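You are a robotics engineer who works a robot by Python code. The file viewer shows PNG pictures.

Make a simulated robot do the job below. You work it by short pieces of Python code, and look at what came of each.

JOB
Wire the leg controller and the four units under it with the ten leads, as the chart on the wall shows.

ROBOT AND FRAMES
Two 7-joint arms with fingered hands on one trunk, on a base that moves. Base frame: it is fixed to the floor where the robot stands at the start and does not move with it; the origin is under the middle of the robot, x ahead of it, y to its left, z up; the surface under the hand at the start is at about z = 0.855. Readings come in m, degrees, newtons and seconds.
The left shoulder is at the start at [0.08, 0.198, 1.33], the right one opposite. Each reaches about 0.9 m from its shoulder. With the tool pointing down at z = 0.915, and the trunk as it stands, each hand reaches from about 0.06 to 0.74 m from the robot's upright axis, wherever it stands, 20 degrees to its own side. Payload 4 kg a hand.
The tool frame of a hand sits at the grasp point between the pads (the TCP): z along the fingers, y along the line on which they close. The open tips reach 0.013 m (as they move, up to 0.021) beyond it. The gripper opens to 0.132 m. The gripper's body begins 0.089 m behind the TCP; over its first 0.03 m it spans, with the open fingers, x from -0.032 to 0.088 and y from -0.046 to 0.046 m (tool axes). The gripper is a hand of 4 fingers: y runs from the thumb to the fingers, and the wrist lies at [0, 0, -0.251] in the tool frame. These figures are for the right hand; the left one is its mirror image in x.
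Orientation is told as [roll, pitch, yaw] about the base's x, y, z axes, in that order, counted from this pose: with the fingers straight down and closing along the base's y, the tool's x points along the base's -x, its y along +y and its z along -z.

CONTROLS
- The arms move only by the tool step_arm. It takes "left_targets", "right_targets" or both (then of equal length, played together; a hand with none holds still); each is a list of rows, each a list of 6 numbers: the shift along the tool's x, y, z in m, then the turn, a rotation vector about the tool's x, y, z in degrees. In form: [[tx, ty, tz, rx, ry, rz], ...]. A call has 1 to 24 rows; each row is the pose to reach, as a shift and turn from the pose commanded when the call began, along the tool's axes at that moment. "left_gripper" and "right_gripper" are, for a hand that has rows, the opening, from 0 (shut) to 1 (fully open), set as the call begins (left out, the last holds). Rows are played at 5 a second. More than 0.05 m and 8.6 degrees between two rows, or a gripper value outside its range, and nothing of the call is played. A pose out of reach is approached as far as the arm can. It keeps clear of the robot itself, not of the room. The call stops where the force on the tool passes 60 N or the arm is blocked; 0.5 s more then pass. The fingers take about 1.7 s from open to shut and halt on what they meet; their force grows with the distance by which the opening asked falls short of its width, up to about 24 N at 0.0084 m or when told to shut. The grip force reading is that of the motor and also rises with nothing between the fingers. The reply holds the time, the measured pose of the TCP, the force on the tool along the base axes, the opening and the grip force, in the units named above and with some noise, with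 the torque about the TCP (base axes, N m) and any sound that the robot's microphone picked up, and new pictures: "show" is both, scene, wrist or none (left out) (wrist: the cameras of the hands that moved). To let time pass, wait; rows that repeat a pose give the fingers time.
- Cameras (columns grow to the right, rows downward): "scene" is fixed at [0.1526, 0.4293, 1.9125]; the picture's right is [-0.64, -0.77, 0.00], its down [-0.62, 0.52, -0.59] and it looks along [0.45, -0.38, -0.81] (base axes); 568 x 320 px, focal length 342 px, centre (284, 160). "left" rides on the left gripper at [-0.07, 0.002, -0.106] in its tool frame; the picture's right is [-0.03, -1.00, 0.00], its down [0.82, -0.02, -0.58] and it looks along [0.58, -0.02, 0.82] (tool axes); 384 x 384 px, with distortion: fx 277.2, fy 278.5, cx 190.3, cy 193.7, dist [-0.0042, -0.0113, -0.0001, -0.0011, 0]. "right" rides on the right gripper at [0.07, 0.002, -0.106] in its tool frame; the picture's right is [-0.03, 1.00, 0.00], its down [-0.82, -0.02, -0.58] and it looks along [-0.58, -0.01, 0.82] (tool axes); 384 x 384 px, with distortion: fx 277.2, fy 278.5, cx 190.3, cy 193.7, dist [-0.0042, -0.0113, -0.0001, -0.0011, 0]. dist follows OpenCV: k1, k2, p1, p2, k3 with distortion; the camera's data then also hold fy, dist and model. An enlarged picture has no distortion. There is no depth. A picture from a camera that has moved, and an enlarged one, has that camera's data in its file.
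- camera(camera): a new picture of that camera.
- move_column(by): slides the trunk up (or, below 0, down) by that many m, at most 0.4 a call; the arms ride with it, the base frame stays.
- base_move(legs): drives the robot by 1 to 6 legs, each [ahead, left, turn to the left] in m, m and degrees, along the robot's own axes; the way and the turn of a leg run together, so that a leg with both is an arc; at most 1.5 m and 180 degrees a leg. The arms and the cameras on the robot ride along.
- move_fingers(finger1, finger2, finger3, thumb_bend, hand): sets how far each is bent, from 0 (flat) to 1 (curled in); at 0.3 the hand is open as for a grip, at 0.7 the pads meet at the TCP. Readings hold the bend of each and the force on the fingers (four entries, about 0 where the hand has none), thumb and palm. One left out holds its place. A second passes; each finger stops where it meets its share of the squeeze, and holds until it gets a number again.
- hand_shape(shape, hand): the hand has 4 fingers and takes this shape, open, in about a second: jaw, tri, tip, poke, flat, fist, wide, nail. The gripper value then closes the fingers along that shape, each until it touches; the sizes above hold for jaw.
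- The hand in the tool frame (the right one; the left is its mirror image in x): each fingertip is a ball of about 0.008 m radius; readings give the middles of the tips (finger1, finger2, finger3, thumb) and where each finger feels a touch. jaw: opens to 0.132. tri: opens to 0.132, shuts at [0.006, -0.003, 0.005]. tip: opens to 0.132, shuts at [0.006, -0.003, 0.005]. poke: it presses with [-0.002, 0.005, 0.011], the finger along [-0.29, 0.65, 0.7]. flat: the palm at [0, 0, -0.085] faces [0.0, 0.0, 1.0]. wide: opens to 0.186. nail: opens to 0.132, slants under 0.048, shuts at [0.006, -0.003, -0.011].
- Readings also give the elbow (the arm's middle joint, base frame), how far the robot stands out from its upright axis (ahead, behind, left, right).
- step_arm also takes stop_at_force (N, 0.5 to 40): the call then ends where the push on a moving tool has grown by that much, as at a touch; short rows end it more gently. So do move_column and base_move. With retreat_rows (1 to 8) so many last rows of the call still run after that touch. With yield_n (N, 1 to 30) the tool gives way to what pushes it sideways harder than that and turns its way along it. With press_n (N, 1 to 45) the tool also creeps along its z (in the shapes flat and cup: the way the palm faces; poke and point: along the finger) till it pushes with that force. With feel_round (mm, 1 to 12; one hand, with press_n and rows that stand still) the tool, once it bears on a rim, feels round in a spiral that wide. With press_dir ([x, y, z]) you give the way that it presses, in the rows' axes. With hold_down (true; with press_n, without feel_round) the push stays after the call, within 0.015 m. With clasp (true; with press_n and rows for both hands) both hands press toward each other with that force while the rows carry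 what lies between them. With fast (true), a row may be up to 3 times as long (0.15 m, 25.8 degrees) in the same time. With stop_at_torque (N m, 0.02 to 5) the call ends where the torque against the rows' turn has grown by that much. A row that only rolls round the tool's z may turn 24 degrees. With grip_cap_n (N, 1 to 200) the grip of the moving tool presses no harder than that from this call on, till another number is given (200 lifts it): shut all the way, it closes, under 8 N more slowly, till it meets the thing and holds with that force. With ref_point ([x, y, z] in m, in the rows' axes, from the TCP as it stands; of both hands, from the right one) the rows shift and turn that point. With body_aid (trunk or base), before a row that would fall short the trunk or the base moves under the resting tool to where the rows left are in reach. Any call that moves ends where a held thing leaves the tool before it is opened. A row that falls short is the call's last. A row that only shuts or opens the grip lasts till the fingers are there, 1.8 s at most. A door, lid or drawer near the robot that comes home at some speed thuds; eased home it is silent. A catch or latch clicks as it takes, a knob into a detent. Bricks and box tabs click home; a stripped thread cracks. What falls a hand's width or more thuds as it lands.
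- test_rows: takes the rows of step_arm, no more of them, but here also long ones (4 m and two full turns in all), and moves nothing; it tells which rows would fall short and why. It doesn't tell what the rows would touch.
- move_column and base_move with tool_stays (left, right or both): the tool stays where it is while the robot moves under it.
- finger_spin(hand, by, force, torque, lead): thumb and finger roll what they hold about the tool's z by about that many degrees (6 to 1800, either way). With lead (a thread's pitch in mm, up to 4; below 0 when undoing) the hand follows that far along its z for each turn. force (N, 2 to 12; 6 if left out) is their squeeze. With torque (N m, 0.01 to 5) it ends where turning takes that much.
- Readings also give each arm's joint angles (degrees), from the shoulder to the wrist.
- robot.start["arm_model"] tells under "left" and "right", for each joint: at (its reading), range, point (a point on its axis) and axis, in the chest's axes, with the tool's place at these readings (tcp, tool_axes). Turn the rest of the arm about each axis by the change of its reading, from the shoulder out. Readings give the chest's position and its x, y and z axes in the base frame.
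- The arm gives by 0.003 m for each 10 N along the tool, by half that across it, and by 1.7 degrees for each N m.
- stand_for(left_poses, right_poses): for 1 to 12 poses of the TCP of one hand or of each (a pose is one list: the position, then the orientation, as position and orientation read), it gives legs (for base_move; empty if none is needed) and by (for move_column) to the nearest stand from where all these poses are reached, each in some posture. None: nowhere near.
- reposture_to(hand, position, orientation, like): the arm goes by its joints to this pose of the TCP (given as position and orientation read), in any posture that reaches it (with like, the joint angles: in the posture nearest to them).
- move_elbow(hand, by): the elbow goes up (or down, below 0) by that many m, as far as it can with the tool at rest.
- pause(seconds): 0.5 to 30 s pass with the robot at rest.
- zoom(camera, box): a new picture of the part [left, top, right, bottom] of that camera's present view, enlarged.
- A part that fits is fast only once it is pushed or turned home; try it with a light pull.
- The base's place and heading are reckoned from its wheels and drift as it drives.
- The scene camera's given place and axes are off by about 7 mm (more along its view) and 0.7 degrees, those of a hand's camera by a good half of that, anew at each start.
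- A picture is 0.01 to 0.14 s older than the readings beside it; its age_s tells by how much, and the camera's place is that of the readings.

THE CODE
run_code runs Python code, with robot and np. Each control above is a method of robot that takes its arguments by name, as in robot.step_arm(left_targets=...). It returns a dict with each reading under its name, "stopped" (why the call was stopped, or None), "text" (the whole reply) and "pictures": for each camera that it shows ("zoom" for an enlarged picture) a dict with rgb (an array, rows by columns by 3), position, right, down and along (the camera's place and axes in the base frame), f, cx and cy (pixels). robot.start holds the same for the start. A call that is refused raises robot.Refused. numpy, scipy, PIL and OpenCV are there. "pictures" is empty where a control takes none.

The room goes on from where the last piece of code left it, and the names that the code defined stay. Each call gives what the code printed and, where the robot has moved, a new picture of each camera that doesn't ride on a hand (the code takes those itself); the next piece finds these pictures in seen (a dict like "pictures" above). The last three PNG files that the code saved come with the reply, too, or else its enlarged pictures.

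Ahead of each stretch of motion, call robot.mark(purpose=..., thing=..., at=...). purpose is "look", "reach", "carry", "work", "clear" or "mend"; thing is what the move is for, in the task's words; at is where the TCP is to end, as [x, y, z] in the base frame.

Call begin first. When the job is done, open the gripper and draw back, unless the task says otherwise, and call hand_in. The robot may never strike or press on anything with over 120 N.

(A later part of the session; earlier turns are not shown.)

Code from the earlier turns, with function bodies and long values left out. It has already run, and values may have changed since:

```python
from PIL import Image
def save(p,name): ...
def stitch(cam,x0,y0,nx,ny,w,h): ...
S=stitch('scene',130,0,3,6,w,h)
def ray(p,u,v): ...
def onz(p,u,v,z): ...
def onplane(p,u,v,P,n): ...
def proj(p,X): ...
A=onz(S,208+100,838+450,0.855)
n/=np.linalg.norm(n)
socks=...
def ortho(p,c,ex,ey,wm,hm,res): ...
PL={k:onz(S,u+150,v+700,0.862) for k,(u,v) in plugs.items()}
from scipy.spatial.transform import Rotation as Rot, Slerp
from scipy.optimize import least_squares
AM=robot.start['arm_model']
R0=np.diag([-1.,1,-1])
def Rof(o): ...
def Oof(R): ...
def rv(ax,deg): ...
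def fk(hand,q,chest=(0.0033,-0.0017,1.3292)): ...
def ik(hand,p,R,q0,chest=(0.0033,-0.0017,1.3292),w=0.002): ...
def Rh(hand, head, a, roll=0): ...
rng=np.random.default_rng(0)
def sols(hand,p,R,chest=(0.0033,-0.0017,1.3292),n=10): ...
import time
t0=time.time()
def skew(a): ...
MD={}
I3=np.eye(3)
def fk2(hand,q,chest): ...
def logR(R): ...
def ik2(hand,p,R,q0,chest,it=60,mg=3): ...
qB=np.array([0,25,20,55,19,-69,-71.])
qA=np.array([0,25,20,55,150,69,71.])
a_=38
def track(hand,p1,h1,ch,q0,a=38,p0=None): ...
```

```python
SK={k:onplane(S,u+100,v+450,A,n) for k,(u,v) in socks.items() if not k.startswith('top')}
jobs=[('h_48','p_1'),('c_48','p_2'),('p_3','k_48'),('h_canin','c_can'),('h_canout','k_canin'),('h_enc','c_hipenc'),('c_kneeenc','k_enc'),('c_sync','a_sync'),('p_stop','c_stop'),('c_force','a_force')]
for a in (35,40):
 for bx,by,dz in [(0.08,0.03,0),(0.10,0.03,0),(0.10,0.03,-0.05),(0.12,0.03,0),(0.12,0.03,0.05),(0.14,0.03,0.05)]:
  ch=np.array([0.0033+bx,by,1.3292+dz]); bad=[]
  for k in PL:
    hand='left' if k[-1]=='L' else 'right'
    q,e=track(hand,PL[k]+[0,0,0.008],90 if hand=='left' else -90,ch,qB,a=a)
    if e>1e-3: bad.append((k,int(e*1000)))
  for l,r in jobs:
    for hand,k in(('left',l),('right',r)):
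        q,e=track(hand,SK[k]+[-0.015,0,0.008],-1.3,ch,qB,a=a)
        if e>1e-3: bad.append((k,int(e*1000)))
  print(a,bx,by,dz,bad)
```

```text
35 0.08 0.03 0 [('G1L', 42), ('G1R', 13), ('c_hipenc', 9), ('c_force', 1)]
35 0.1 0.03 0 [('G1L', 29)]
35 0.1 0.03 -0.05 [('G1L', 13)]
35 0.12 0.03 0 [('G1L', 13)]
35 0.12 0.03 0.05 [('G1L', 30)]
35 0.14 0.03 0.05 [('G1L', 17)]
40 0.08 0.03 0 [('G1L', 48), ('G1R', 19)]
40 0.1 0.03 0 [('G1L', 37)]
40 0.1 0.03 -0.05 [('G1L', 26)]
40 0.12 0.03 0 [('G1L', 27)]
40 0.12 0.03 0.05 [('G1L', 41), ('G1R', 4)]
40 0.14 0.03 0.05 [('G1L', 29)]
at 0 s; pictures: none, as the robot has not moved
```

```python
robot.mark(purpose='reach',thing='first green lead: pinch shape for its plugs',at=[0.546,-0.6045,0.9855])
r=robot.hand_shape(shape='tip',hand='right'); print(r['text'])
p=robot.camera(camera='right')['pictures']['right']
Image.fromarray(p['rgb']).resize((768,768),Image.LANCZOS).save('a.png')
p=robot.zoom(camera='scene',box=[410,20,505,140])['pictures']['zoom']; save(p,'b.png')
```

```text
clock: 0.9
left_position: [0.3623, 0.4768, 0.9858]
left_orientation: [0.2, 0.1, -0.1]
left_contact_force: [0.1, 0.0, 0.3]
left_ft_torque: [-0.01, 0.01, -0.05]
left_opening: 0.1319
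left_finger_force: 0.1
left_shape: jaw
left_bend: [0.3, 0.3, 0.3, 0.3]
left_finger forces: [0.1, 0.1, 0.0, 0.0, 0.1, 0.1]
left_fingertips: [[-0.0176, 0.074, 0.0046], [0.0179, 0.0738, 0.0056], [0.018, -0.0736, 0.005], [-0.0175, -0.0743, 0.0051]]
left_joint angles: [44.9, -19.6, 82.3, 55.4, 105.8, 163.9, 150.9]
left_elbow: [0.1588, 0.2774, 1.1239]
right_position: [0.5458, -0.6043, 0.9853]
right_orientation: [0.1, 0.1, 0.0]
right_contact_force: [0.1, 0.4, 0.9]
right_ft_torque: [0.0, 0.0, 0.0]
right_opening: 0.1321
right_finger_force: 0.2
right_shape: tip
right_bend: [0.3, 0.3, 0.3, 0.3]
right_finger forces: [0.0, 0.0, 0.0, 0.0, 0.0, 0.0]
right_fingertips: [[0.0192, 0.0744, 0.005], [-0.0178, 0.0739, 0.0056], [-0.018, -0.0742, 0.0059], [0.0176, -0.0746, 0.0053]]
right_joint angles: [41.2, 64.5, -7.7, 48.1, 131.4, 132.4, 0.2]
right_elbow: [0.3164, -0.4027, 1.1932]
trunk travel left (down, up): [-0.739, 0.101]
robot x, y, heading: [0.0004, -0.0025, 0.0]
stands out: [0.599, 0.275, 0.56, 0.687]
chest position: [0.0033, -0.0017, 1.3292]
chest axes: [[1.0, 0.0, -0.0023], [0.0, 1.0, 0.0007], [0.0023, -0.0007, 1.0]]
at 1 s; pictures: scene, a.png, b.png
```

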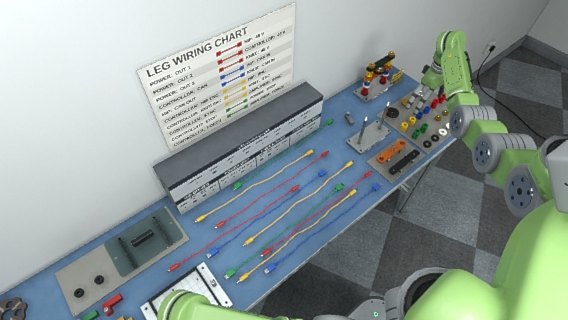

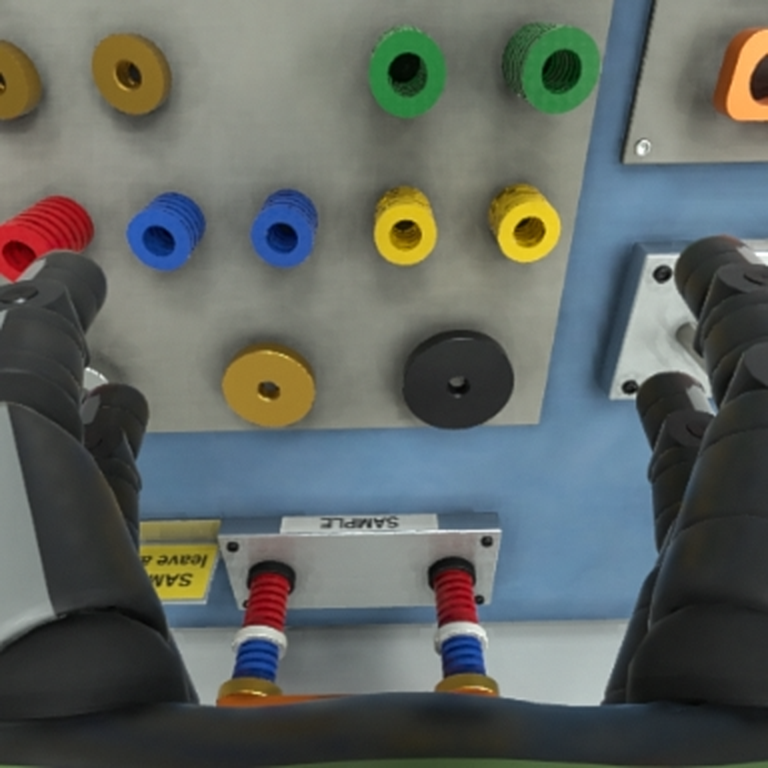

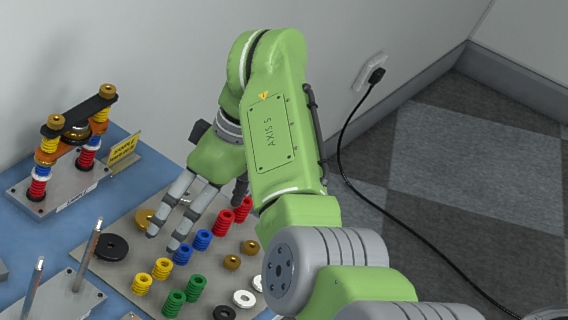

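```python
ST={}
def upd(r):
    ST.update({k:v for k,v in r.items() if k not in('pictures',)}); return r
upd(r)
def pose(hand,r=None):
    r=r or ST; return np.array(r[hand+'_position'],float),Rof(r[hand+'_orientation'])
def brief(hands=('left','right'),tips=False):
    print('t',ST['clock'],'stopped:',ST.get('stopped'))
    for h in hands:
        print(' ',h,np.array(ST[h+'_position']),ST[h+'_orientation'],'F',ST[h+'_contact_force'],'open',ST[h+'_opening'],'grip',ST[h+'_finger_force'],'ff',ST[h+'_finger forces'],'q',np.round(ST[h+'_joint angles']))
        if tips: print('    tips',ST[h+'_fingertips'],ST[h+'_bend'])
    ex=[l for l in ST['text'].split('\n') if not l.startswith(('left_','right_','clock','trunk travel','robot x','stands out','chest'))]
    if ex: print('  ',ex)
def plan(p0,Rr0,wps,N=None,vs=0.04,vr=7.0,rnd=True):
    # dense path through waypoints, corners rounded; returns list of poses
    P=[p0]+[np.array(w[0],float) for w in wps]; Rs=[Rr0]+[w[1] for w in wps]
    c=[max(np.linalg.norm(P[i+1]-P[i])/vs,np.degrees(np.linalg.norm(Rot.from_matrix(Rs[i+1]@Rs[i].T).as_rotvec()))/vr,1e-3) for i in range(len(wps))]
    T=np.r_[0,np.cumsum(c)]; n=N or max(1,int(np.ceil(T[-1])))
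    ts=np.linspace(0,T[-1],n+1)[1:]; ts[-1]=T[-1]
    sl=Slerp(T,Rot.from_matrix(np.array(Rs))); P=np.array(P)
    return [(np.array([np.interp(t,T,P[:,k]) for k in range(3)]),sl(t).as_matrix()) for t in ts]
def torows(p0,Rr0,poses):
    return [[float(x) for x in np.r_[Rr0.T@(p-p0),np.degrees(Rot.from_matrix(Rr0.T@R).as_rotvec())]] for p,R in poses]
def go(left=None,right=None,lg=None,rg=None,vs=0.04,vr=7.0,test=False,hold=0,**kw):
    W={h:w for h,w in(('left',left),('right',right)) if w is not None}
    N=max(len(plan(*pose(h),W[h],vs=vs,vr=vr)) for h in W)
    PS={h:plan(*pose(h),W[h],N=N,vs=vs,vr=vr) for h in W}
    for h in PS: PS[h]+= [PS[h][-1]]*hold
    N+=hold
    if test:
        idx=np.unique(np.linspace(0,N-1,min(N,24)).round().astype(int))
        r=robot.test_rows(**{h+'_targets':torows(*pose(h),[PS[h][i] for i in idx]) for h in W}); print(N,'rows:',r['text']); return r
    nc=int(np.ceil(N/24)); cuts=np.linspace(0,N,nc+1).round().astype(int)
    for c in range(nc):
        args={h+'_targets':torows(*pose(h),PS[h][cuts[c]:cuts[c+1]]) for h in W}
        if c==0:
            if lg is not None: args['left_gripper']=lg
            if rg is not None: args['right_gripper']=rg
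        r=upd(robot.step_arm(**args,**kw))
        if r['stopped']: print('STOPPED',r['stopped']); break
    return r
upd(robot.hand_shape(shape='tip',hand='left'))
robot.mark(purpose='reach',thing='first green lead',at=[0.42,0.36,1.12])
r=go(left=[([0.362,0.47,1.04],Rof([0,0,0])),([0.42,0.40,1.12],Rof([0,0,-40]))],right=[([0.54,-0.60,1.06],Rof([0,0,0])),([0.47,-0.45,1.14],Rof([0,-10,0]))],lg=0.25,rg=0.25)
brief(tips=True)
L=robot.camera(camera='left')['pictures']['left'];R=robot.camera(camera='right')['pictures']['right']
Image.fromarray(np.hstack([L['rgb'],R['rgb']])).resize((1536,768),Image.LANCZOS).save('a.png')
```

```text
t 3.5 stopped: None
  left [0.3609 0.4745 1.0203] [0.2, 0.1, -0.1] F [0.4, -0.5, -1.6] open 0.045 grip 0.9 ff [0.0, 0.0, 0.0, 0.0, 0.0, 0.0] q [ 45. -22.  95.  46. 105. 165. 150.]
    tips [[-0.0171, 0.0272, 0.0062], [0.0182, 0.0275, 0.0063], [0.019, -0.0273, 0.0062], [-0.0179, -0.0348, 0.0054]] [0.58, 0.58, 0.58, 0.54]
  right [ 0.5391 -0.6003  1.0508] [-0.1, -0.1, 0.1] F [0.6, -0.6, 0.9] open 0.0455 grip 0.5 ff [0.0, 0.0, 0.0, 0.0, 0.1, 0.1] q [ 41.  62.   1.  52. 116. 153. -16.]
    tips [[0.0179, 0.0282, 0.006], [-0.0174, 0.0285, 0.0055], [-0.0182, -0.0279, 0.0057], [0.0183, -0.0336, 0.0047]] [0.58, 0.58, 0.58, 0.54]
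   ['left hand out of reach, approached as far as the arm can: row 2 (row 2: joint 3, 6 at its end (1 is at the shoulder); short by 0.028 m and 3.0 degrees)', "left joints allow a turn about the tool's z of: [320.0, -20.0]", "right joints allow a turn about the tool's z of: [180.0, -170.0]"]
at 4 s; pictures: scene, a.png
```

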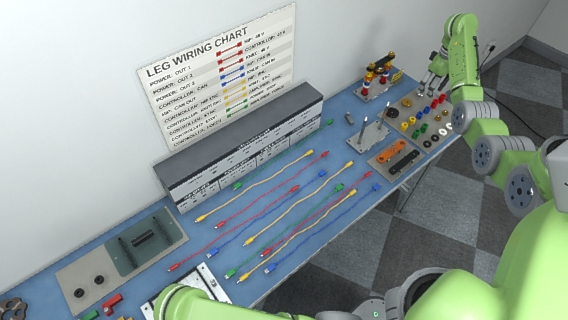

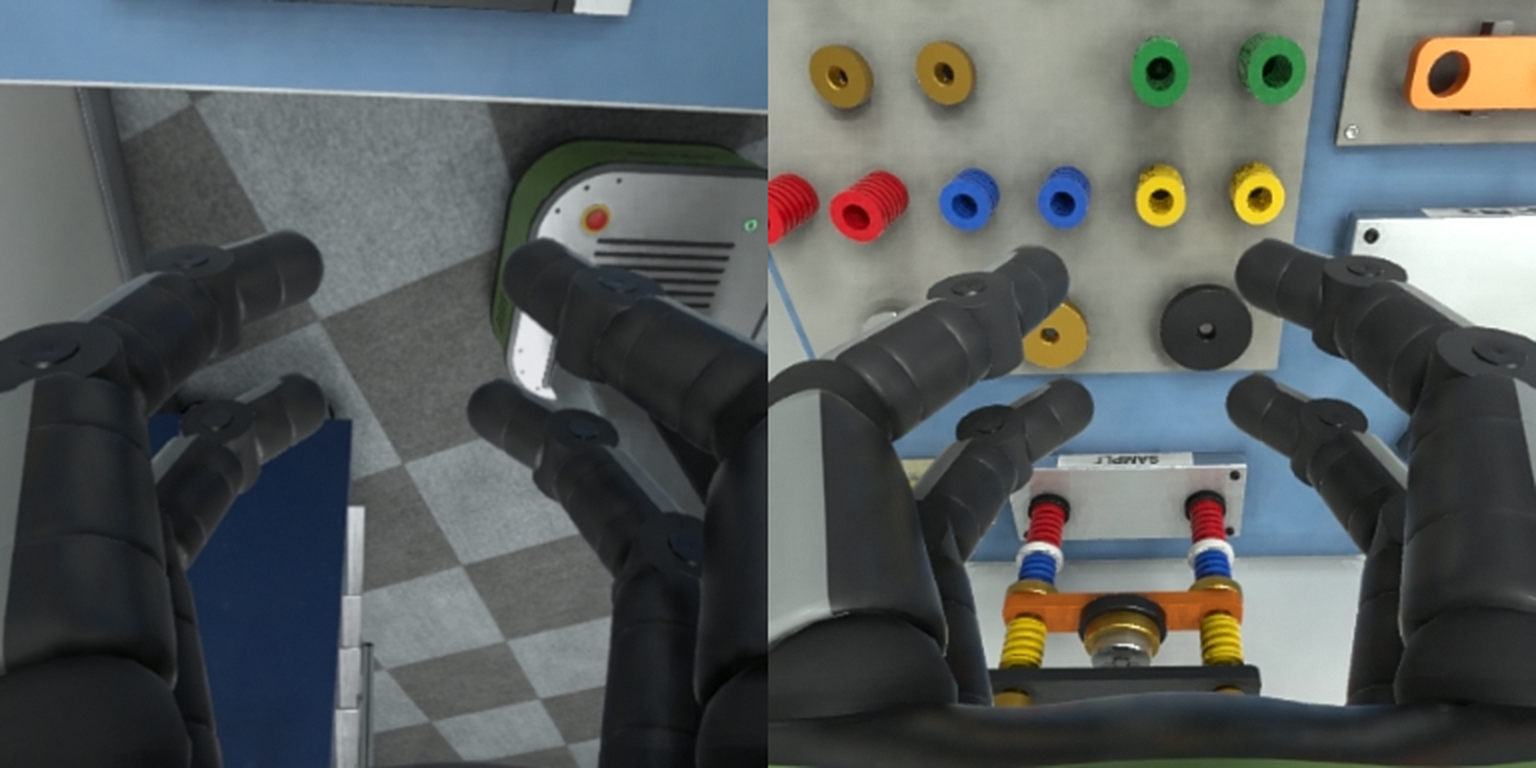

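```python
upd(robot.camera(camera='scene')); brief(tips=True)
robot.mark(purpose='reach',thing='first green lead: spare fingers folded out of the way',at=list(ST['right_position']))
upd(robot.move_fingers(finger2=1.0,finger3=1.0,hand='right'))
upd(robot.move_fingers(finger2=0.0,finger3=0.0,hand='left'))
L=robot.camera(camera='left')['pictures']['left'];r=upd(robot.camera(camera='right'));R=r['pictures']['right']
brief(tips=True)
Image.fromarray(np.hstack([L['rgb'],R['rgb']])).resize((1536,768),Image.LANCZOS).save('a.png')
p=robot.zoom(camera='scene',box=[400,30,495,100])['pictures']['zoom']; save(p,'b.png')
```

```text
t 3.5 stopped: None
  left [0.3609 0.4745 1.0203] [0.2, 0.1, -0.1] F [0.4, -0.5, -1.6] open 0.045 grip 0.9 ff [0.0, 0.0, 0.0, 0.0, 0.0, 0.0] q [ 45. -22.  95.  46. 105. 165. 150.]
    tips [[-0.0171, 0.0272, 0.0062], [0.0182, 0.0275, 0.0063], [0.019, -0.0273, 0.0062], [-0.0179, -0.0348, 0.0054]] [0.58, 0.58, 0.58, 0.54]
  right [ 0.5391 -0.6003  1.0508] [-0.1, -0.1, 0.1] F [0.6, -0.6, 0.9] open 0.0455 grip 0.5 ff [0.0, 0.0, 0.0, 0.0, 0.1, 0.1] q [ 41.  62.   1.  52. 116. 153. -16.]
    tips [[0.0179, 0.0282, 0.006], [-0.0174, 0.0285, 0.0055], [-0.0182, -0.0279, 0.0057], [0.0183, -0.0336, 0.0047]] [0.58, 0.58, 0.58, 0.54]
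   ['taken']
t 6.3 stopped: None
  left [0.361  0.4744 1.0204] [0.2, 0.1, -0.1] F [-0.3, 0.2, -0.6] open 0.034 grip 0.0 ff [0.1, 0.0, 0.0, 0.0, 0.1, 0.1] q [ 45. -22.  95.  46. 105. 165. 150.]
    tips [[-0.0174, 0.0235, 0.006], [0.0186, 0.0714, 0.0031], [0.0176, -0.0714, 0.0028], [-0.0179, -0.0258, 0.005]] [0.6, 0.31, 0.31, 0.6]
  right [ 0.5402 -0.5979  1.0508] [0.0, 0.0, 0.1] F [0.4, -1.1, 0.0] open 0.0354 grip 0.1 ff [0.1, 0.0, 0.1, 0.1, 0.0, 0.1] q [ 41.  62.   1.  52. 116. 153. -16.]
    tips [[0.0176, 0.0242, 0.0046], [-0.0182, 0.0054, -0.0012], [-0.0174, -0.0045, -0.001], [0.0179, -0.0253, 0.0053]] [0.6, 0.73, 0.73, 0.59]
   ['taken']
at 6 s; pictures: scene, a.png, b.png
```

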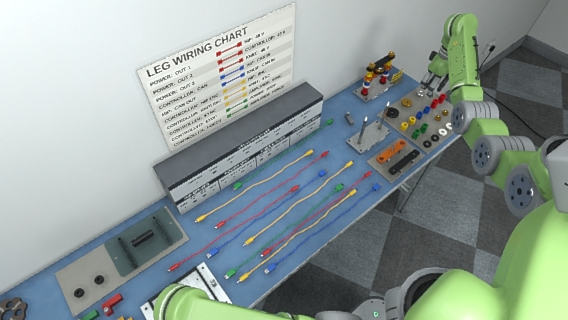

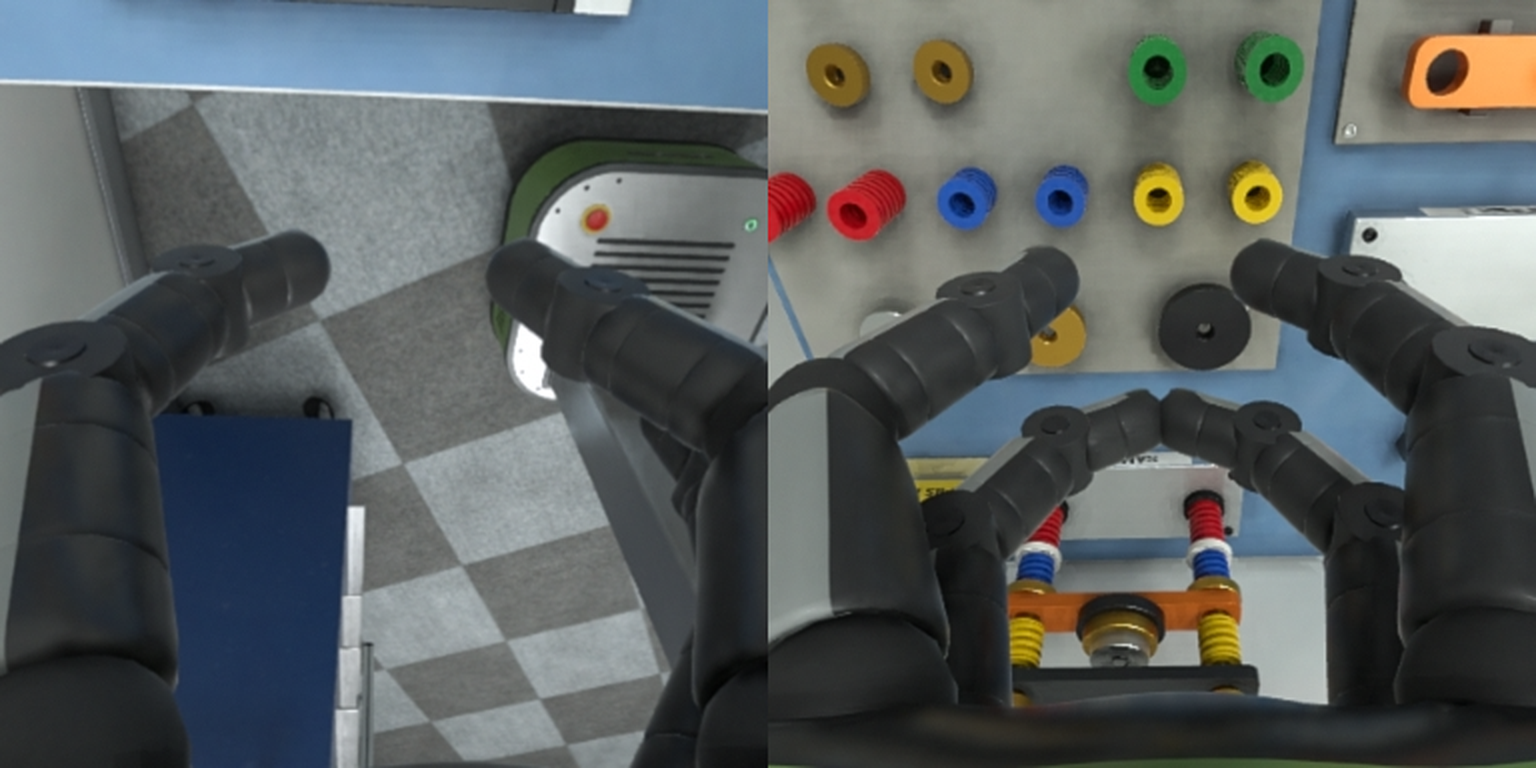

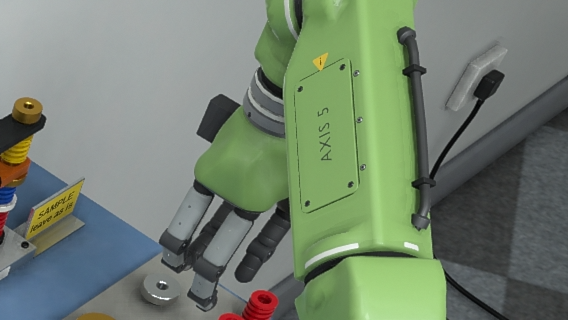

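```python
r=robot.camera(camera='right'); print([k for k in r])
upd(robot.pause(seconds=0.5)); brief(tips=True)
L=robot.camera(camera='left')['pictures']['left'];R=robot.camera(camera='right')['pictures']['right']
Image.fromarray(np.hstack([L['rgb'],R['rgb']])).resize((1536,768),Image.LANCZOS).save('a.png')
```

```text
['stopped', 'text', 'taken', 'pictures']
t 6.8 stopped: None
  left [0.3609 0.4744 1.0204] [0.2, 0.1, -0.1] F [0.0, -0.3, -0.1] open 0.0338 grip 0.1 ff [0.0, 0.0, 0.1, 0.0, 0.0, 0.0] q [ 45. -22.  95.  46. 105. 165. 150.]
    tips [[-0.0174, 0.0235, 0.006], [0.0186, 0.0887, -0.0038], [0.0173, -0.0888, -0.0037], [-0.0179, -0.0258, 0.005]] [0.6, 0.16, 0.16, 0.6]
  right [ 0.5401 -0.598   1.0508] [0.0, -0.1, 0.1] F [-0.6, -0.7, -0.3] open 0.0354 grip 0.1 ff [0.1, 0.0, 0.1, 0.1, 0.0, 0.0] q [ 41.  62.   1.  52. 116. 153. -16.]
    tips [[0.0176, 0.0242, 0.0046], [-0.0182, 0.0054, -0.0012], [-0.0174, -0.0045, -0.001], [0.0179, -0.0253, 0.0053]] [0.6, 0.73, 0.73, 0.59]
at 7 s; pictures: scene, a.png
```

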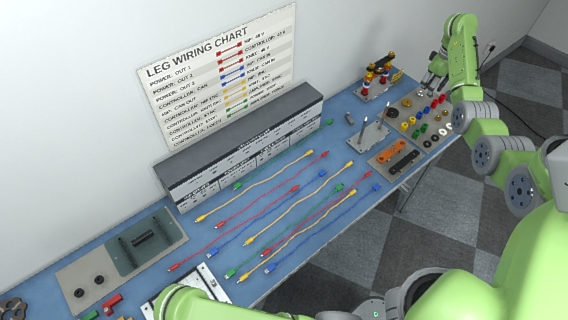

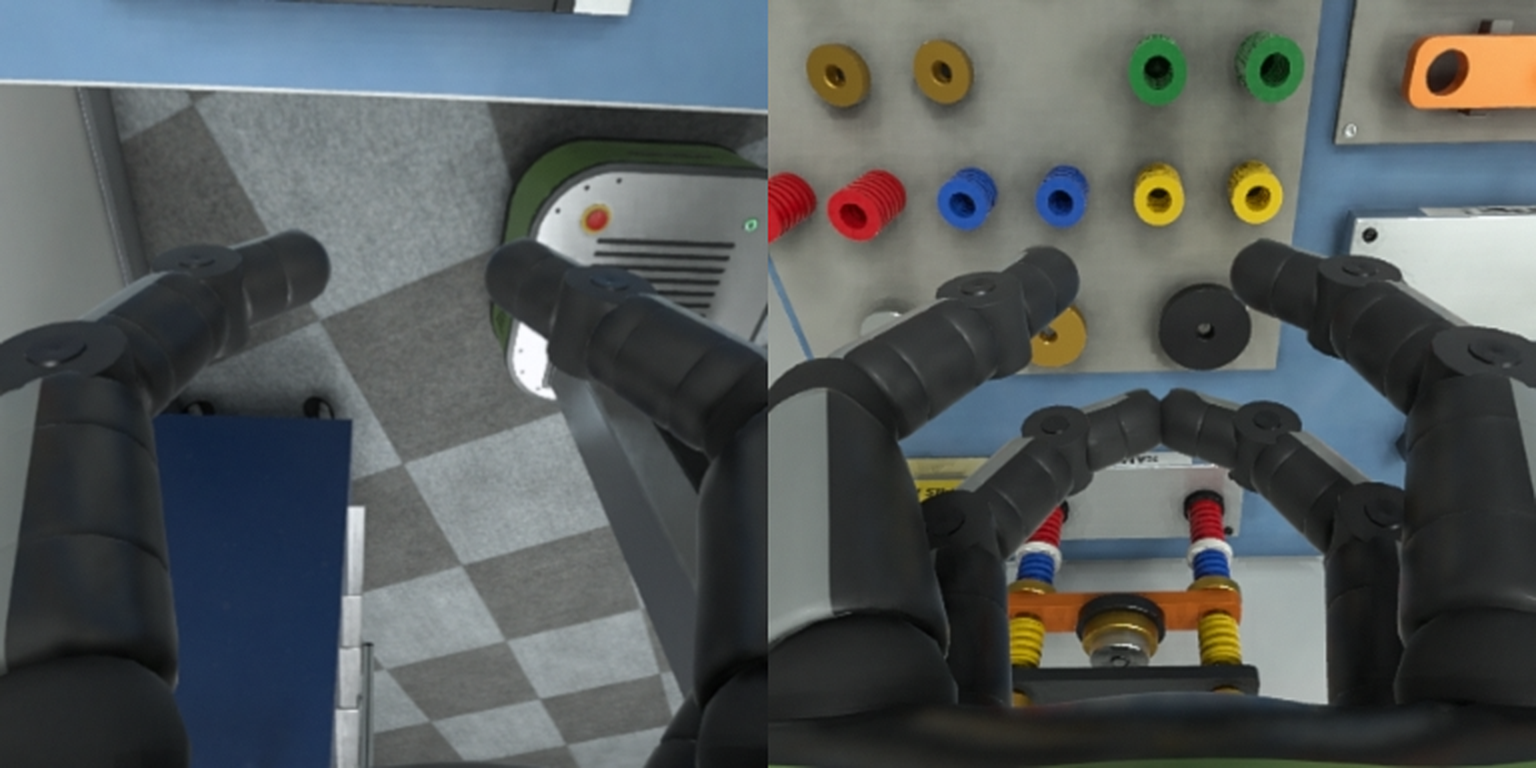

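```python
upd(robot.move_fingers(finger3=0.45,finger2=1.0,hand='right')); brief(('right',),tips=True)
upd(robot.pause(seconds=1.0)); brief(tips=True)
L=robot.camera(camera='left')['pictures']['left'];R=robot.camera(camera='right')['pictures']['right']
Image.fromarray(np.hstack([L['rgb'],R['rgb']])).resize((1536,768),Image.LANCZOS).save('a.png')
```

```text
t 8.1 stopped: None
  right [ 0.5401 -0.598   1.0508] [0.0, -0.1, 0.1] F [0.4, -0.7, 0.1] open 0.0354 grip 0.1 ff [0.0, 0.1, 0.0, 0.0, 0.1, 0.1] q [ 41.  62.   1.  52. 116. 153. -16.]
    tips [[0.0176, 0.0242, 0.0046], [-0.0182, -0.0217, -0.0249], [-0.0185, -0.0471, 0.0058], [0.0179, -0.0253, 0.0053]] [0.6, 0.91, 0.46, 0.59]
t 9.1 stopped: None
  left [0.361  0.4744 1.0204] [0.2, 0.1, -0.1] F [0.3, -0.9, 0.6] open 0.0339 grip 0.0 ff [0.0, 0.1, 0.1, 0.0, 0.1, 0.0] q [ 45. -22.  95.  46. 105. 165. 150.]
    tips [[-0.0174, 0.0235, 0.006], [0.0183, 0.103, -0.013], [0.0184, -0.1024, -0.013], [-0.0179, -0.0258, 0.005]] [0.6, 0.01, 0.01, 0.6]
  right [ 0.5401 -0.598   1.0508] [0.0, -0.1, 0.1] F [-0.2, 1.0, -0.1] open 0.0354 grip 0.0 ff [0.0, 0.1, 0.1, 0.0, 0.0, 0.0] q [ 41.  62.   1.  52. 116. 153. -16.]
    tips [[0.0176, 0.0242, 0.0046], [-0.0177, -0.022, -0.0396], [-0.0178, -0.0487, 0.0053], [0.0179, -0.0253, 0.0053]] [0.6, 0.98, 0.45, 0.38]
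at 9 s; pictures: scene, a.png
```

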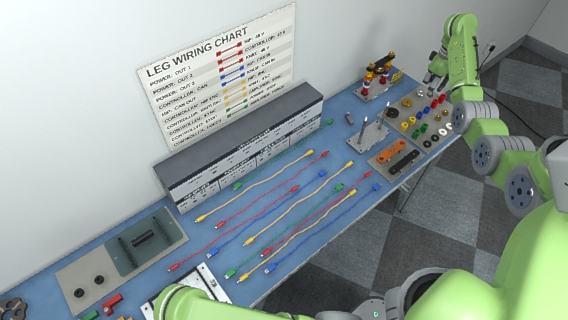

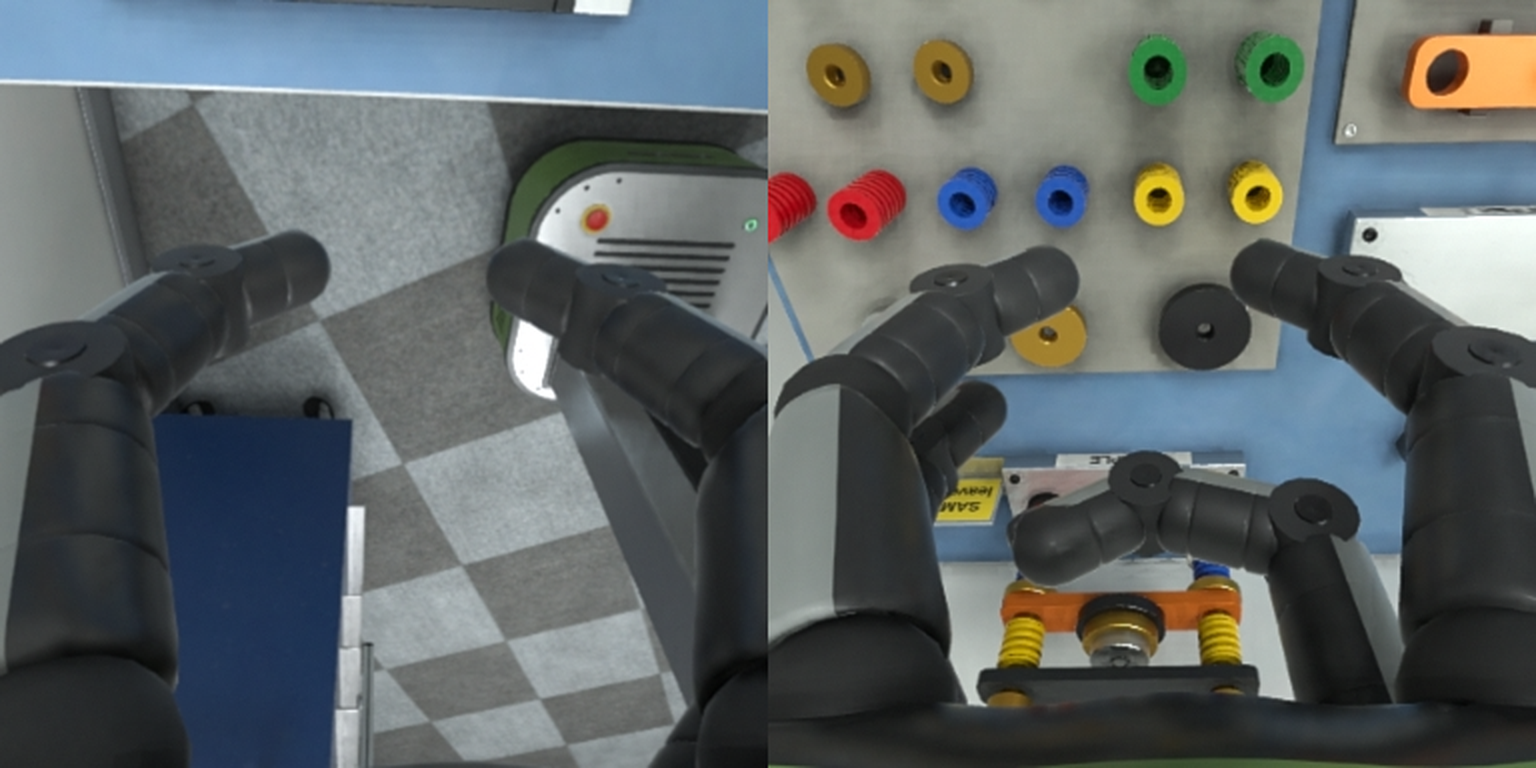

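```python
upd(robot.move_fingers(finger3=1.0,finger1=0.61,thumb_bend=0.61,hand='right')); brief(('right',),tips=True)
upd(robot.pause(seconds=1.2)); brief(('right',),tips=True)
R=robot.camera(camera='right')['pictures']['right']
Image.fromarray(R['rgb']).resize((768,768),Image.LANCZOS).save('a.png')
```

```text
t 10.4 stopped: None
  right [ 0.5401 -0.598   1.0508] [0.0, -0.1, 0.1] F [-0.5, 0.8, 0.3] open 0.0232 grip 0.0 ff [0.0, 0.0, 0.0, 0.0, 0.0, 0.0] q [ 41.  62.   1.  52. 116. 153. -16.]
    tips [[0.0181, 0.0234, 0.0046], [-0.0173, -0.022, -0.0436], [-0.0182, -0.0027, -0.0044], [0.0176, -0.0138, -0.0025]] [0.61, 1.0, 0.75, 0.62]
t 11.6 stopped: None
  right [ 0.5401 -0.598   1.0508] [0.0, -0.1, 0.1] F [-0.3, 0.7, -0.1] open 0.0235 grip 0.0 ff [0.1, 0.1, 0.0, 0.0, 0.0, 0.0] q [ 41.  62.   1.  52. 116. 153. -16.]
    tips [[0.0181, 0.0234, 0.0046], [-0.0177, -0.018, -0.0447], [-0.0182, 0.0096, -0.0168], [0.0182, -0.0149, -0.0009]] [0.61, 1.0, 0.84, 0.63]
at 12 s; pictures: scene, a.png
```

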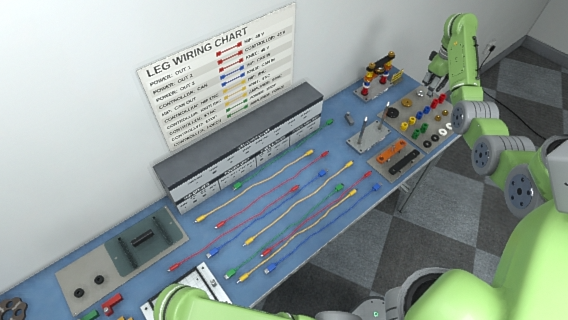

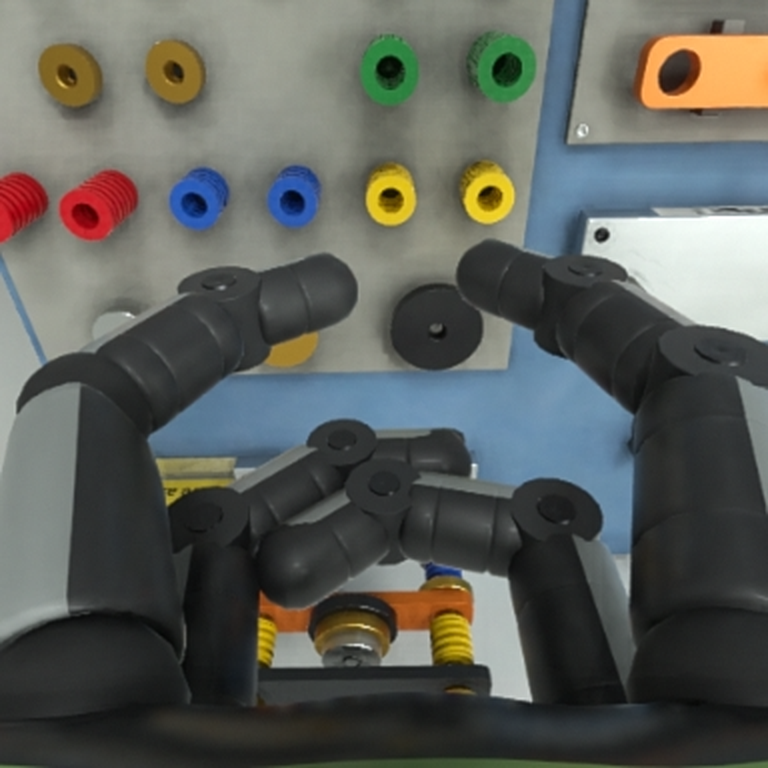

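```python
upd(robot.move_fingers(finger3=0.45,finger2=1.0,hand='left')); brief(tips=True)
upd(robot.pause(seconds=2.5)); brief(tips=True)
L=robot.camera(camera='left')['pictures']['left'];R=robot.camera(camera='right')['pictures']['right']
Image.fromarray(np.hstack([L['rgb'],R['rgb']])).resize((1536,768),Image.LANCZOS).save('a.png')
```

```text
t 12.8 stopped: None
  left [0.361  0.4744 1.0204] [0.2, 0.1, -0.1] F [0.1, 0.3, -0.6] open 0.034 grip 0.0 ff [0.0, 0.0, 0.0, 0.0, 0.0, 0.0] q [ 45. -22.  95.  46. 105. 165. 150.]
    tips [[-0.0174, 0.0235, 0.006], [0.018, 0.0599, 0.009], [0.0182, -0.0682, 0.0058], [-0.0179, -0.0258, 0.005]] [0.6, 0.38, 0.34, 0.6]
  right [ 0.5401 -0.598   1.0508] [0.0, -0.1, 0.1] F [0.1, -1.1, 0.6] open 0.0235 grip 0.0 ff [0.0, 0.0, 0.0, 0.0, 0.1, 0.0] q [ 41.  62.   1.  52. 116. 153. -16.]
    tips [[0.0181, 0.0234, 0.0046], [-0.0177, -0.018, -0.0447], [-0.0182, 0.0096, -0.0168], [0.0182, -0.0149, -0.0009]] [0.61, 1.0, 0.84, 0.63]
t 15.3 stopped: None
  left [0.361  0.4744 1.0204] [0.2, 0.1, -0.1] F [-0.9, 0.7, 0.2] open 0.0341 grip 0.0 ff [0.1, 0.1, 0.1, 0.0, 0.1, 0.1] q [ 45. -22.  95.  46. 105. 165. 150.]
    tips [[-0.0174, 0.0235, 0.006], [0.0184, -0.0204, -0.0178], [0.018, -0.0487, 0.0048], [-0.0179, -0.0258, 0.005]] [0.6, 0.87, 0.45, 0.6]
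  right [ 0.5401 -0.598   1.0508] [0.0, -0.1, 0.1] F [0.3, 0.1, 0.5] open 0.0235 grip 0.1 ff [0.0, 0.0, 0.0, 0.1, 0.1, 0.0] q [ 41.  62.   1.  52. 116. 153. -16.]
    tips [[0.0181, 0.0234, 0.0046], [-0.0177, -0.018, -0.0447], [-0.0181, 0.0103, -0.0185], [0.0182, -0.0149, -0.0009]] [0.61, 1.0, 0.84, 0.63]
at 15 s; pictures: scene, a.png
```

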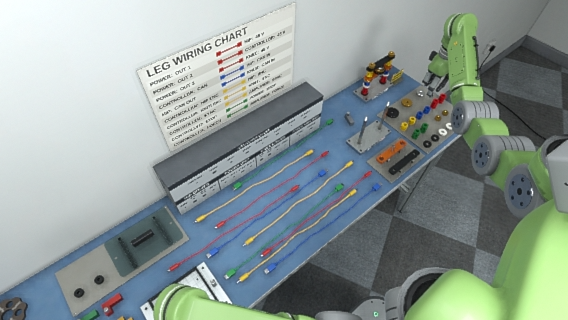

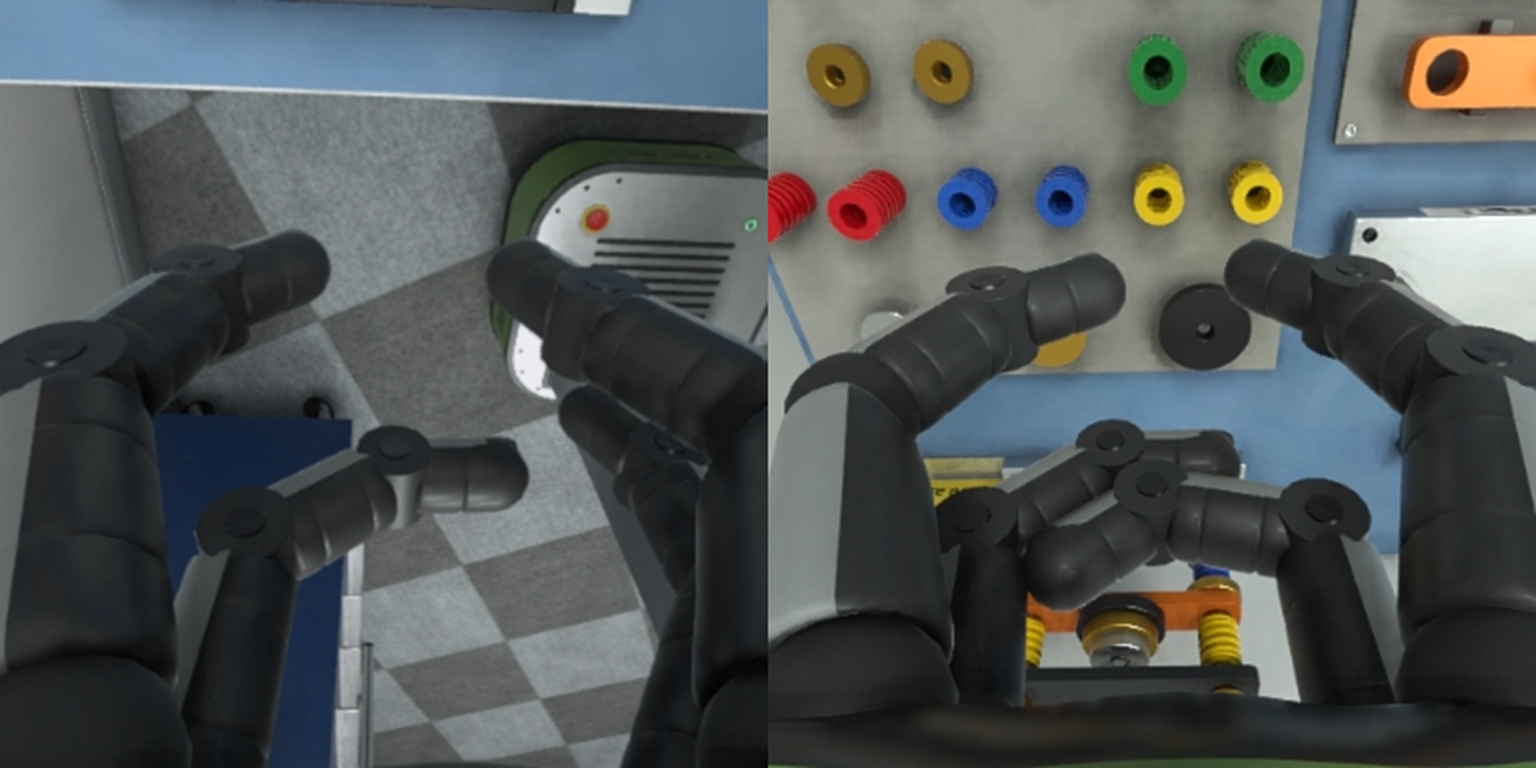

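```python
ims=[]
upd(robot.move_fingers(finger3=1.0,hand='left')); brief(('left',),tips=True)
for b in (0.68,0.55):
    upd(robot.move_fingers(finger1=b,thumb_bend=b,hand='right')); brief(('right',),tips=True)
    ims.append(robot.camera(camera='right')['pictures']['right']['rgb'])
brief(tips=True)
ims.append(robot.camera(camera='left')['pictures']['left']['rgb'])
Image.fromarray(np.hstack(ims)).resize((1728,576),Image.LANCZOS).save('a.png')
```

```text
t 16.6 stopped: None
  left [0.361  0.4744 1.0205] [0.2, 0.1, -0.1] F [-0.2, 0.1, -1.4] open 0.0341 grip 0.0 ff [0.0, 0.0, 0.0, 0.0, 0.1, 0.0] q [ 45. -22.  95.  46. 105. 165. 150.]
    tips [[-0.0174, 0.0235, 0.006], [0.0178, -0.0217, -0.037], [0.0181, -0.0038, -0.0049], [-0.0179, -0.0258, 0.005]] [0.6, 0.97, 0.74, 0.38]
t 17.6 stopped: None
  right [ 0.5401 -0.598   1.0508] [0.0, -0.1, 0.1] F [0.2, 0.3, 0.1] open 0.002 grip 0.1 ff [0.1, 0.0, 0.1, 0.1, 0.0, 0.0] q [ 41.  62.   1.  52. 116. 153. -16.]
    tips [[0.0181, 0.0112, 0.0047], [-0.0177, -0.018, -0.0447], [-0.0181, 0.0103, -0.0185], [0.0172, -0.0037, -0.001]] [0.68, 1.0, 0.84, 0.69]
t 18.6 stopped: None
  right [ 0.5401 -0.598   1.0509] [0.0, -0.1, 0.1] F [-0.4, 0.3, 1.1] open 0.0412 grip 0.0 ff [0.0, 0.0, 0.0, 0.1, 0.0, 0.0] q [ 41.  62.   1.  52. 116. 153. -16.]
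    tips [[0.018, 0.0324, 0.0048], [-0.0177, -0.018, -0.0447], [-0.0181, 0.0103, -0.0185], [0.0183, -0.0242, -0.0006]] [0.56, 1.0, 0.84, 0.56]
t 18.6 stopped: None
  left [0.361  0.4744 1.0204] [0.2, 0.1, -0.1] F [0.3, 0.0, -0.6] open 0.0341 grip 0.1 ff [0.1, 0.0, 0.0, 0.0, 0.1, 0.0] q [ 45. -22.  95.  46. 105. 165. 150.]
    tips [[-0.0174, 0.0235, 0.006], [0.0183, -0.0198, -0.0459], [0.0175, 0.009, -0.0178], [-0.0179, -0.0258, 0.005]] [0.6, 1.0, 0.84, 0.38]
  right [ 0.5401 -0.598   1.0509] [0.0, -0.1, 0.1] F [-0.4, 0.3, 1.1] open 0.0412 grip 0.0 ff [0.0, 0.0, 0.0, 0.1, 0.0, 0.0] q [ 41.  62.   1.  52. 116. 153. -16.]
    tips [[0.018, 0.0324, 0.0048], [-0.0177, -0.018, -0.0447], [-0.0181, 0.0103, -0.0185], [0.0183, -0.0242, -0.0006]] [0.56, 1.0, 0.84, 0.56]
at 19 s; pictures: scene, a.png
```

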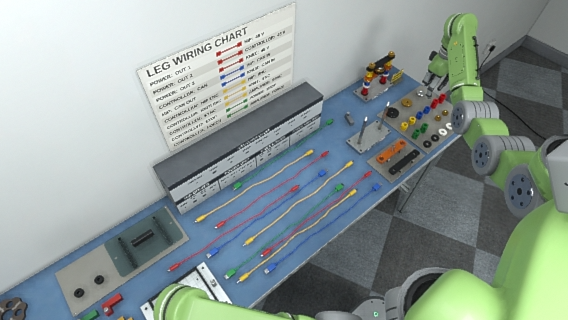

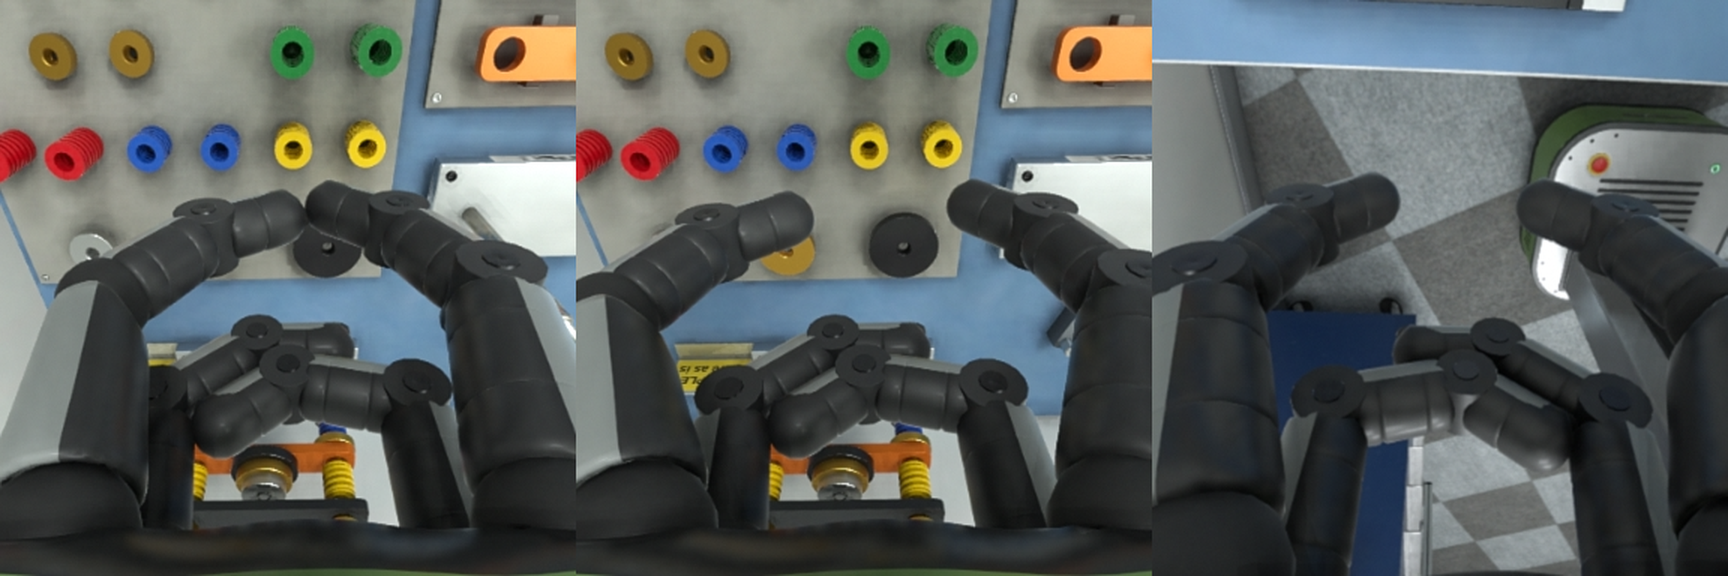

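```python
ch0=np.array([0.0033,-0.0017,1.3292])
pR=np.array([0.56,-0.24,1.10]); RR=Rh('right',0,48)
pL=np.array([0.56,0.26,1.10]); RL=Rh('left',0,48)
qr,e=ik2('right',pR,RR,qB,ch0); print(qr,e)
ql,e=ik2('left',pL,RL,qB,ch0); print(ql,e)
for hand,q1 in(('right',qr),('left',ql)):
    q0=np.array(ST[hand+'_joint angles'])
    print(hand,[fk2(hand,q0+(q1-q0)*s,ch0)[0].round(2).tolist() for s in np.linspace(0,1,9)])
robot.mark(purpose='reach',thing='first green lead',at=pR.tolist())
upd(robot.move_fingers(thumb_bend=0.3,hand='right')); brief(('right',),tips=True)
try:
    upd(robot.reposture_to(hand='right',position=pR.tolist(),orientation=Oof(RR).tolist(),like=qr.tolist())); brief(('right',),tips=True)
except robot.Refused as e: print('refused',e)
```

```text
[   8.1094  -19.1025   55.0734  104.2308   43.201  -113.1872  -57.9754] 9.00754664841769e-05
[  12.1756  -18.4877   55.0965  103.4115   46.2744 -113.4258  -60.5353] 0.0001334258374271991
right [[0.54, -0.6, 1.05], [0.52, -0.7, 1.09], [0.54, -0.74, 1.2], [0.59, -0.68, 1.33], [0.65, -0.54, 1.4], [0.69, -0.38, 1.39], [0.69, -0.25, 1.31], [0.65, -0.2, 1.19], [0.56, -0.24, 1.1]]
left [[0.36, 0.47, 1.02], [0.32, 0.59, 1.07], [0.34, 0.66, 1.2], [0.41, 0.64, 1.34], [0.5, 0.53, 1.43], [0.59, 0.39, 1.43], [0.63, 0.28, 1.34], [0.62, 0.23, 1.21], [0.56, 0.26, 1.1]]
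t 19.8 stopped: None
  right [ 0.5401 -0.598   1.0508] [0.0, -0.1, 0.1] F [-0.3, -0.6, 0.4] open 0.0905 grip 0.0 ff [0.0, 0.1, 0.0, 0.0, 0.0, 0.0] q [ 41.  62.   1.  52. 116. 153. -16.]
    tips [[0.018, 0.0324, 0.0048], [-0.0177, -0.018, -0.0447], [-0.0181, 0.0103, -0.0185], [0.0177, -0.072, 0.0051]] [0.55, 1.0, 0.84, 0.23]
t 25.7 stopped: None
  right [ 0.5596 -0.2403  1.0997] [0.4, -47.9, -0.5] F [0.0, 0.3, 0.0] open 0.0917 grip 0.1 ff [0.0, 0.1, 0.0, 0.0, 0.0, 0.0] q [  8. -38.  82.  86.  37. -99. -66.]
    tips [[0.018, 0.0324, 0.0048], [-0.0177, -0.018, -0.0447], [-0.0181, 0.0103, -0.0185], [0.0182, -0.0735, 0.0064]] [0.55, 1.0, 0.84, 0.21]
at 26 s; pictures: scene
```

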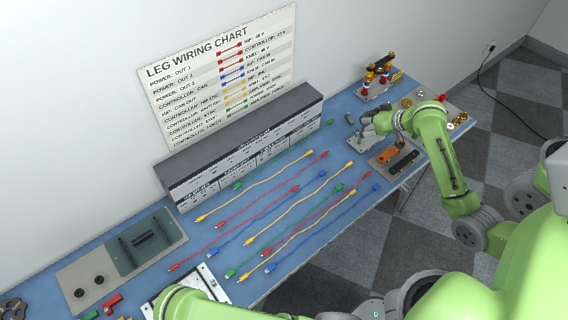

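```python
robot.mark(purpose='reach',thing='first green lead',at=pL.tolist())
upd(robot.move_fingers(thumb_bend=0.6,finger1=0.6,hand='right')); brief(('right',),tips=True)
try:
    upd(robot.reposture_to(hand='left',position=pL.tolist(),orientation=Oof(RL).tolist(),like=ql.tolist())); brief(tips=True)
except robot.Refused as e: print('refused',e)
L=robot.camera(camera='left')['pictures']['left'];R=robot.camera(camera='right')['pictures']['right']
Image.fromarray(np.hstack([L['rgb'],R['rgb']])).resize((1536,768),Image.LANCZOS).save('a.png')
p=robot.zoom(camera='scene',box=[340,90,435,143])['pictures']['zoom']; save(p,'b.png')
```

```text
t 27.0 stopped: None
  right [ 0.5597 -0.2403  1.0997] [0.4, -47.9, -0.5] F [0.7, -0.3, -0.5] open 0.0581 grip 0.0 ff [0.0, 0.0, 0.0, 0.0, 0.0, 0.0] q [  8. -38.  82.  86.  37. -99. -66.]
    tips [[0.0182, 0.0253, 0.0049], [-0.0177, -0.018, -0.0447], [-0.0181, 0.0103, -0.0185], [0.018, -0.0478, 0.0128]] [0.6, 1.0, 0.84, 0.31]
t 30.7 stopped: stopped (right hand): the arm was blocked; the commanded pose is now the measured one
  left [0.4332 0.5064 1.1104] [-63.3, -6.6, 170.4] F [0.3, 0.7, 0.5] open 0.0342 grip 0.1 ff [0.0, 0.0, 0.1, 0.0, 0.0, 0.0] q [ 14. -43.  96.  60.  92. 101.  21.]
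    tips [[-0.0174, 0.0235, 0.006], [0.0183, -0.0198, -0.0459], [0.0185, 0.0099, -0.018], [-0.0179, -0.0258, 0.005]] [0.6, 1.0, 0.84, 0.38]
  right [ 0.5601 -0.2404  1.0993] [0.4, -47.9, -0.4] F [-0.1, 0.3, 0.2] open 0.0259 grip 0.0 ff [0.1, 0.1, 0.0, 0.0, 0.1, 0.0] q [  8. -38.  82.  86.  37. -99. -66.]
    tips [[0.0182, 0.0253, 0.0049], [-0.0177, -0.018, -0.0447], [-0.0181, 0.0103, -0.0185], [0.0186, -0.0157, -0.0022]] [0.6, 1.0, 0.84, 0.61]
   ['the left upper arm leant on something, up to 100 N', 'hardest press of base, trunk or arm so far: 96 N', 'stops so far: 1', 'stopped (right hand): the arm was blocked; the commanded pose is now the measured one']
at 31 s; hardest press of base, trunk or arm so far: 96 N; pictures: scene, a.png, b.png
```

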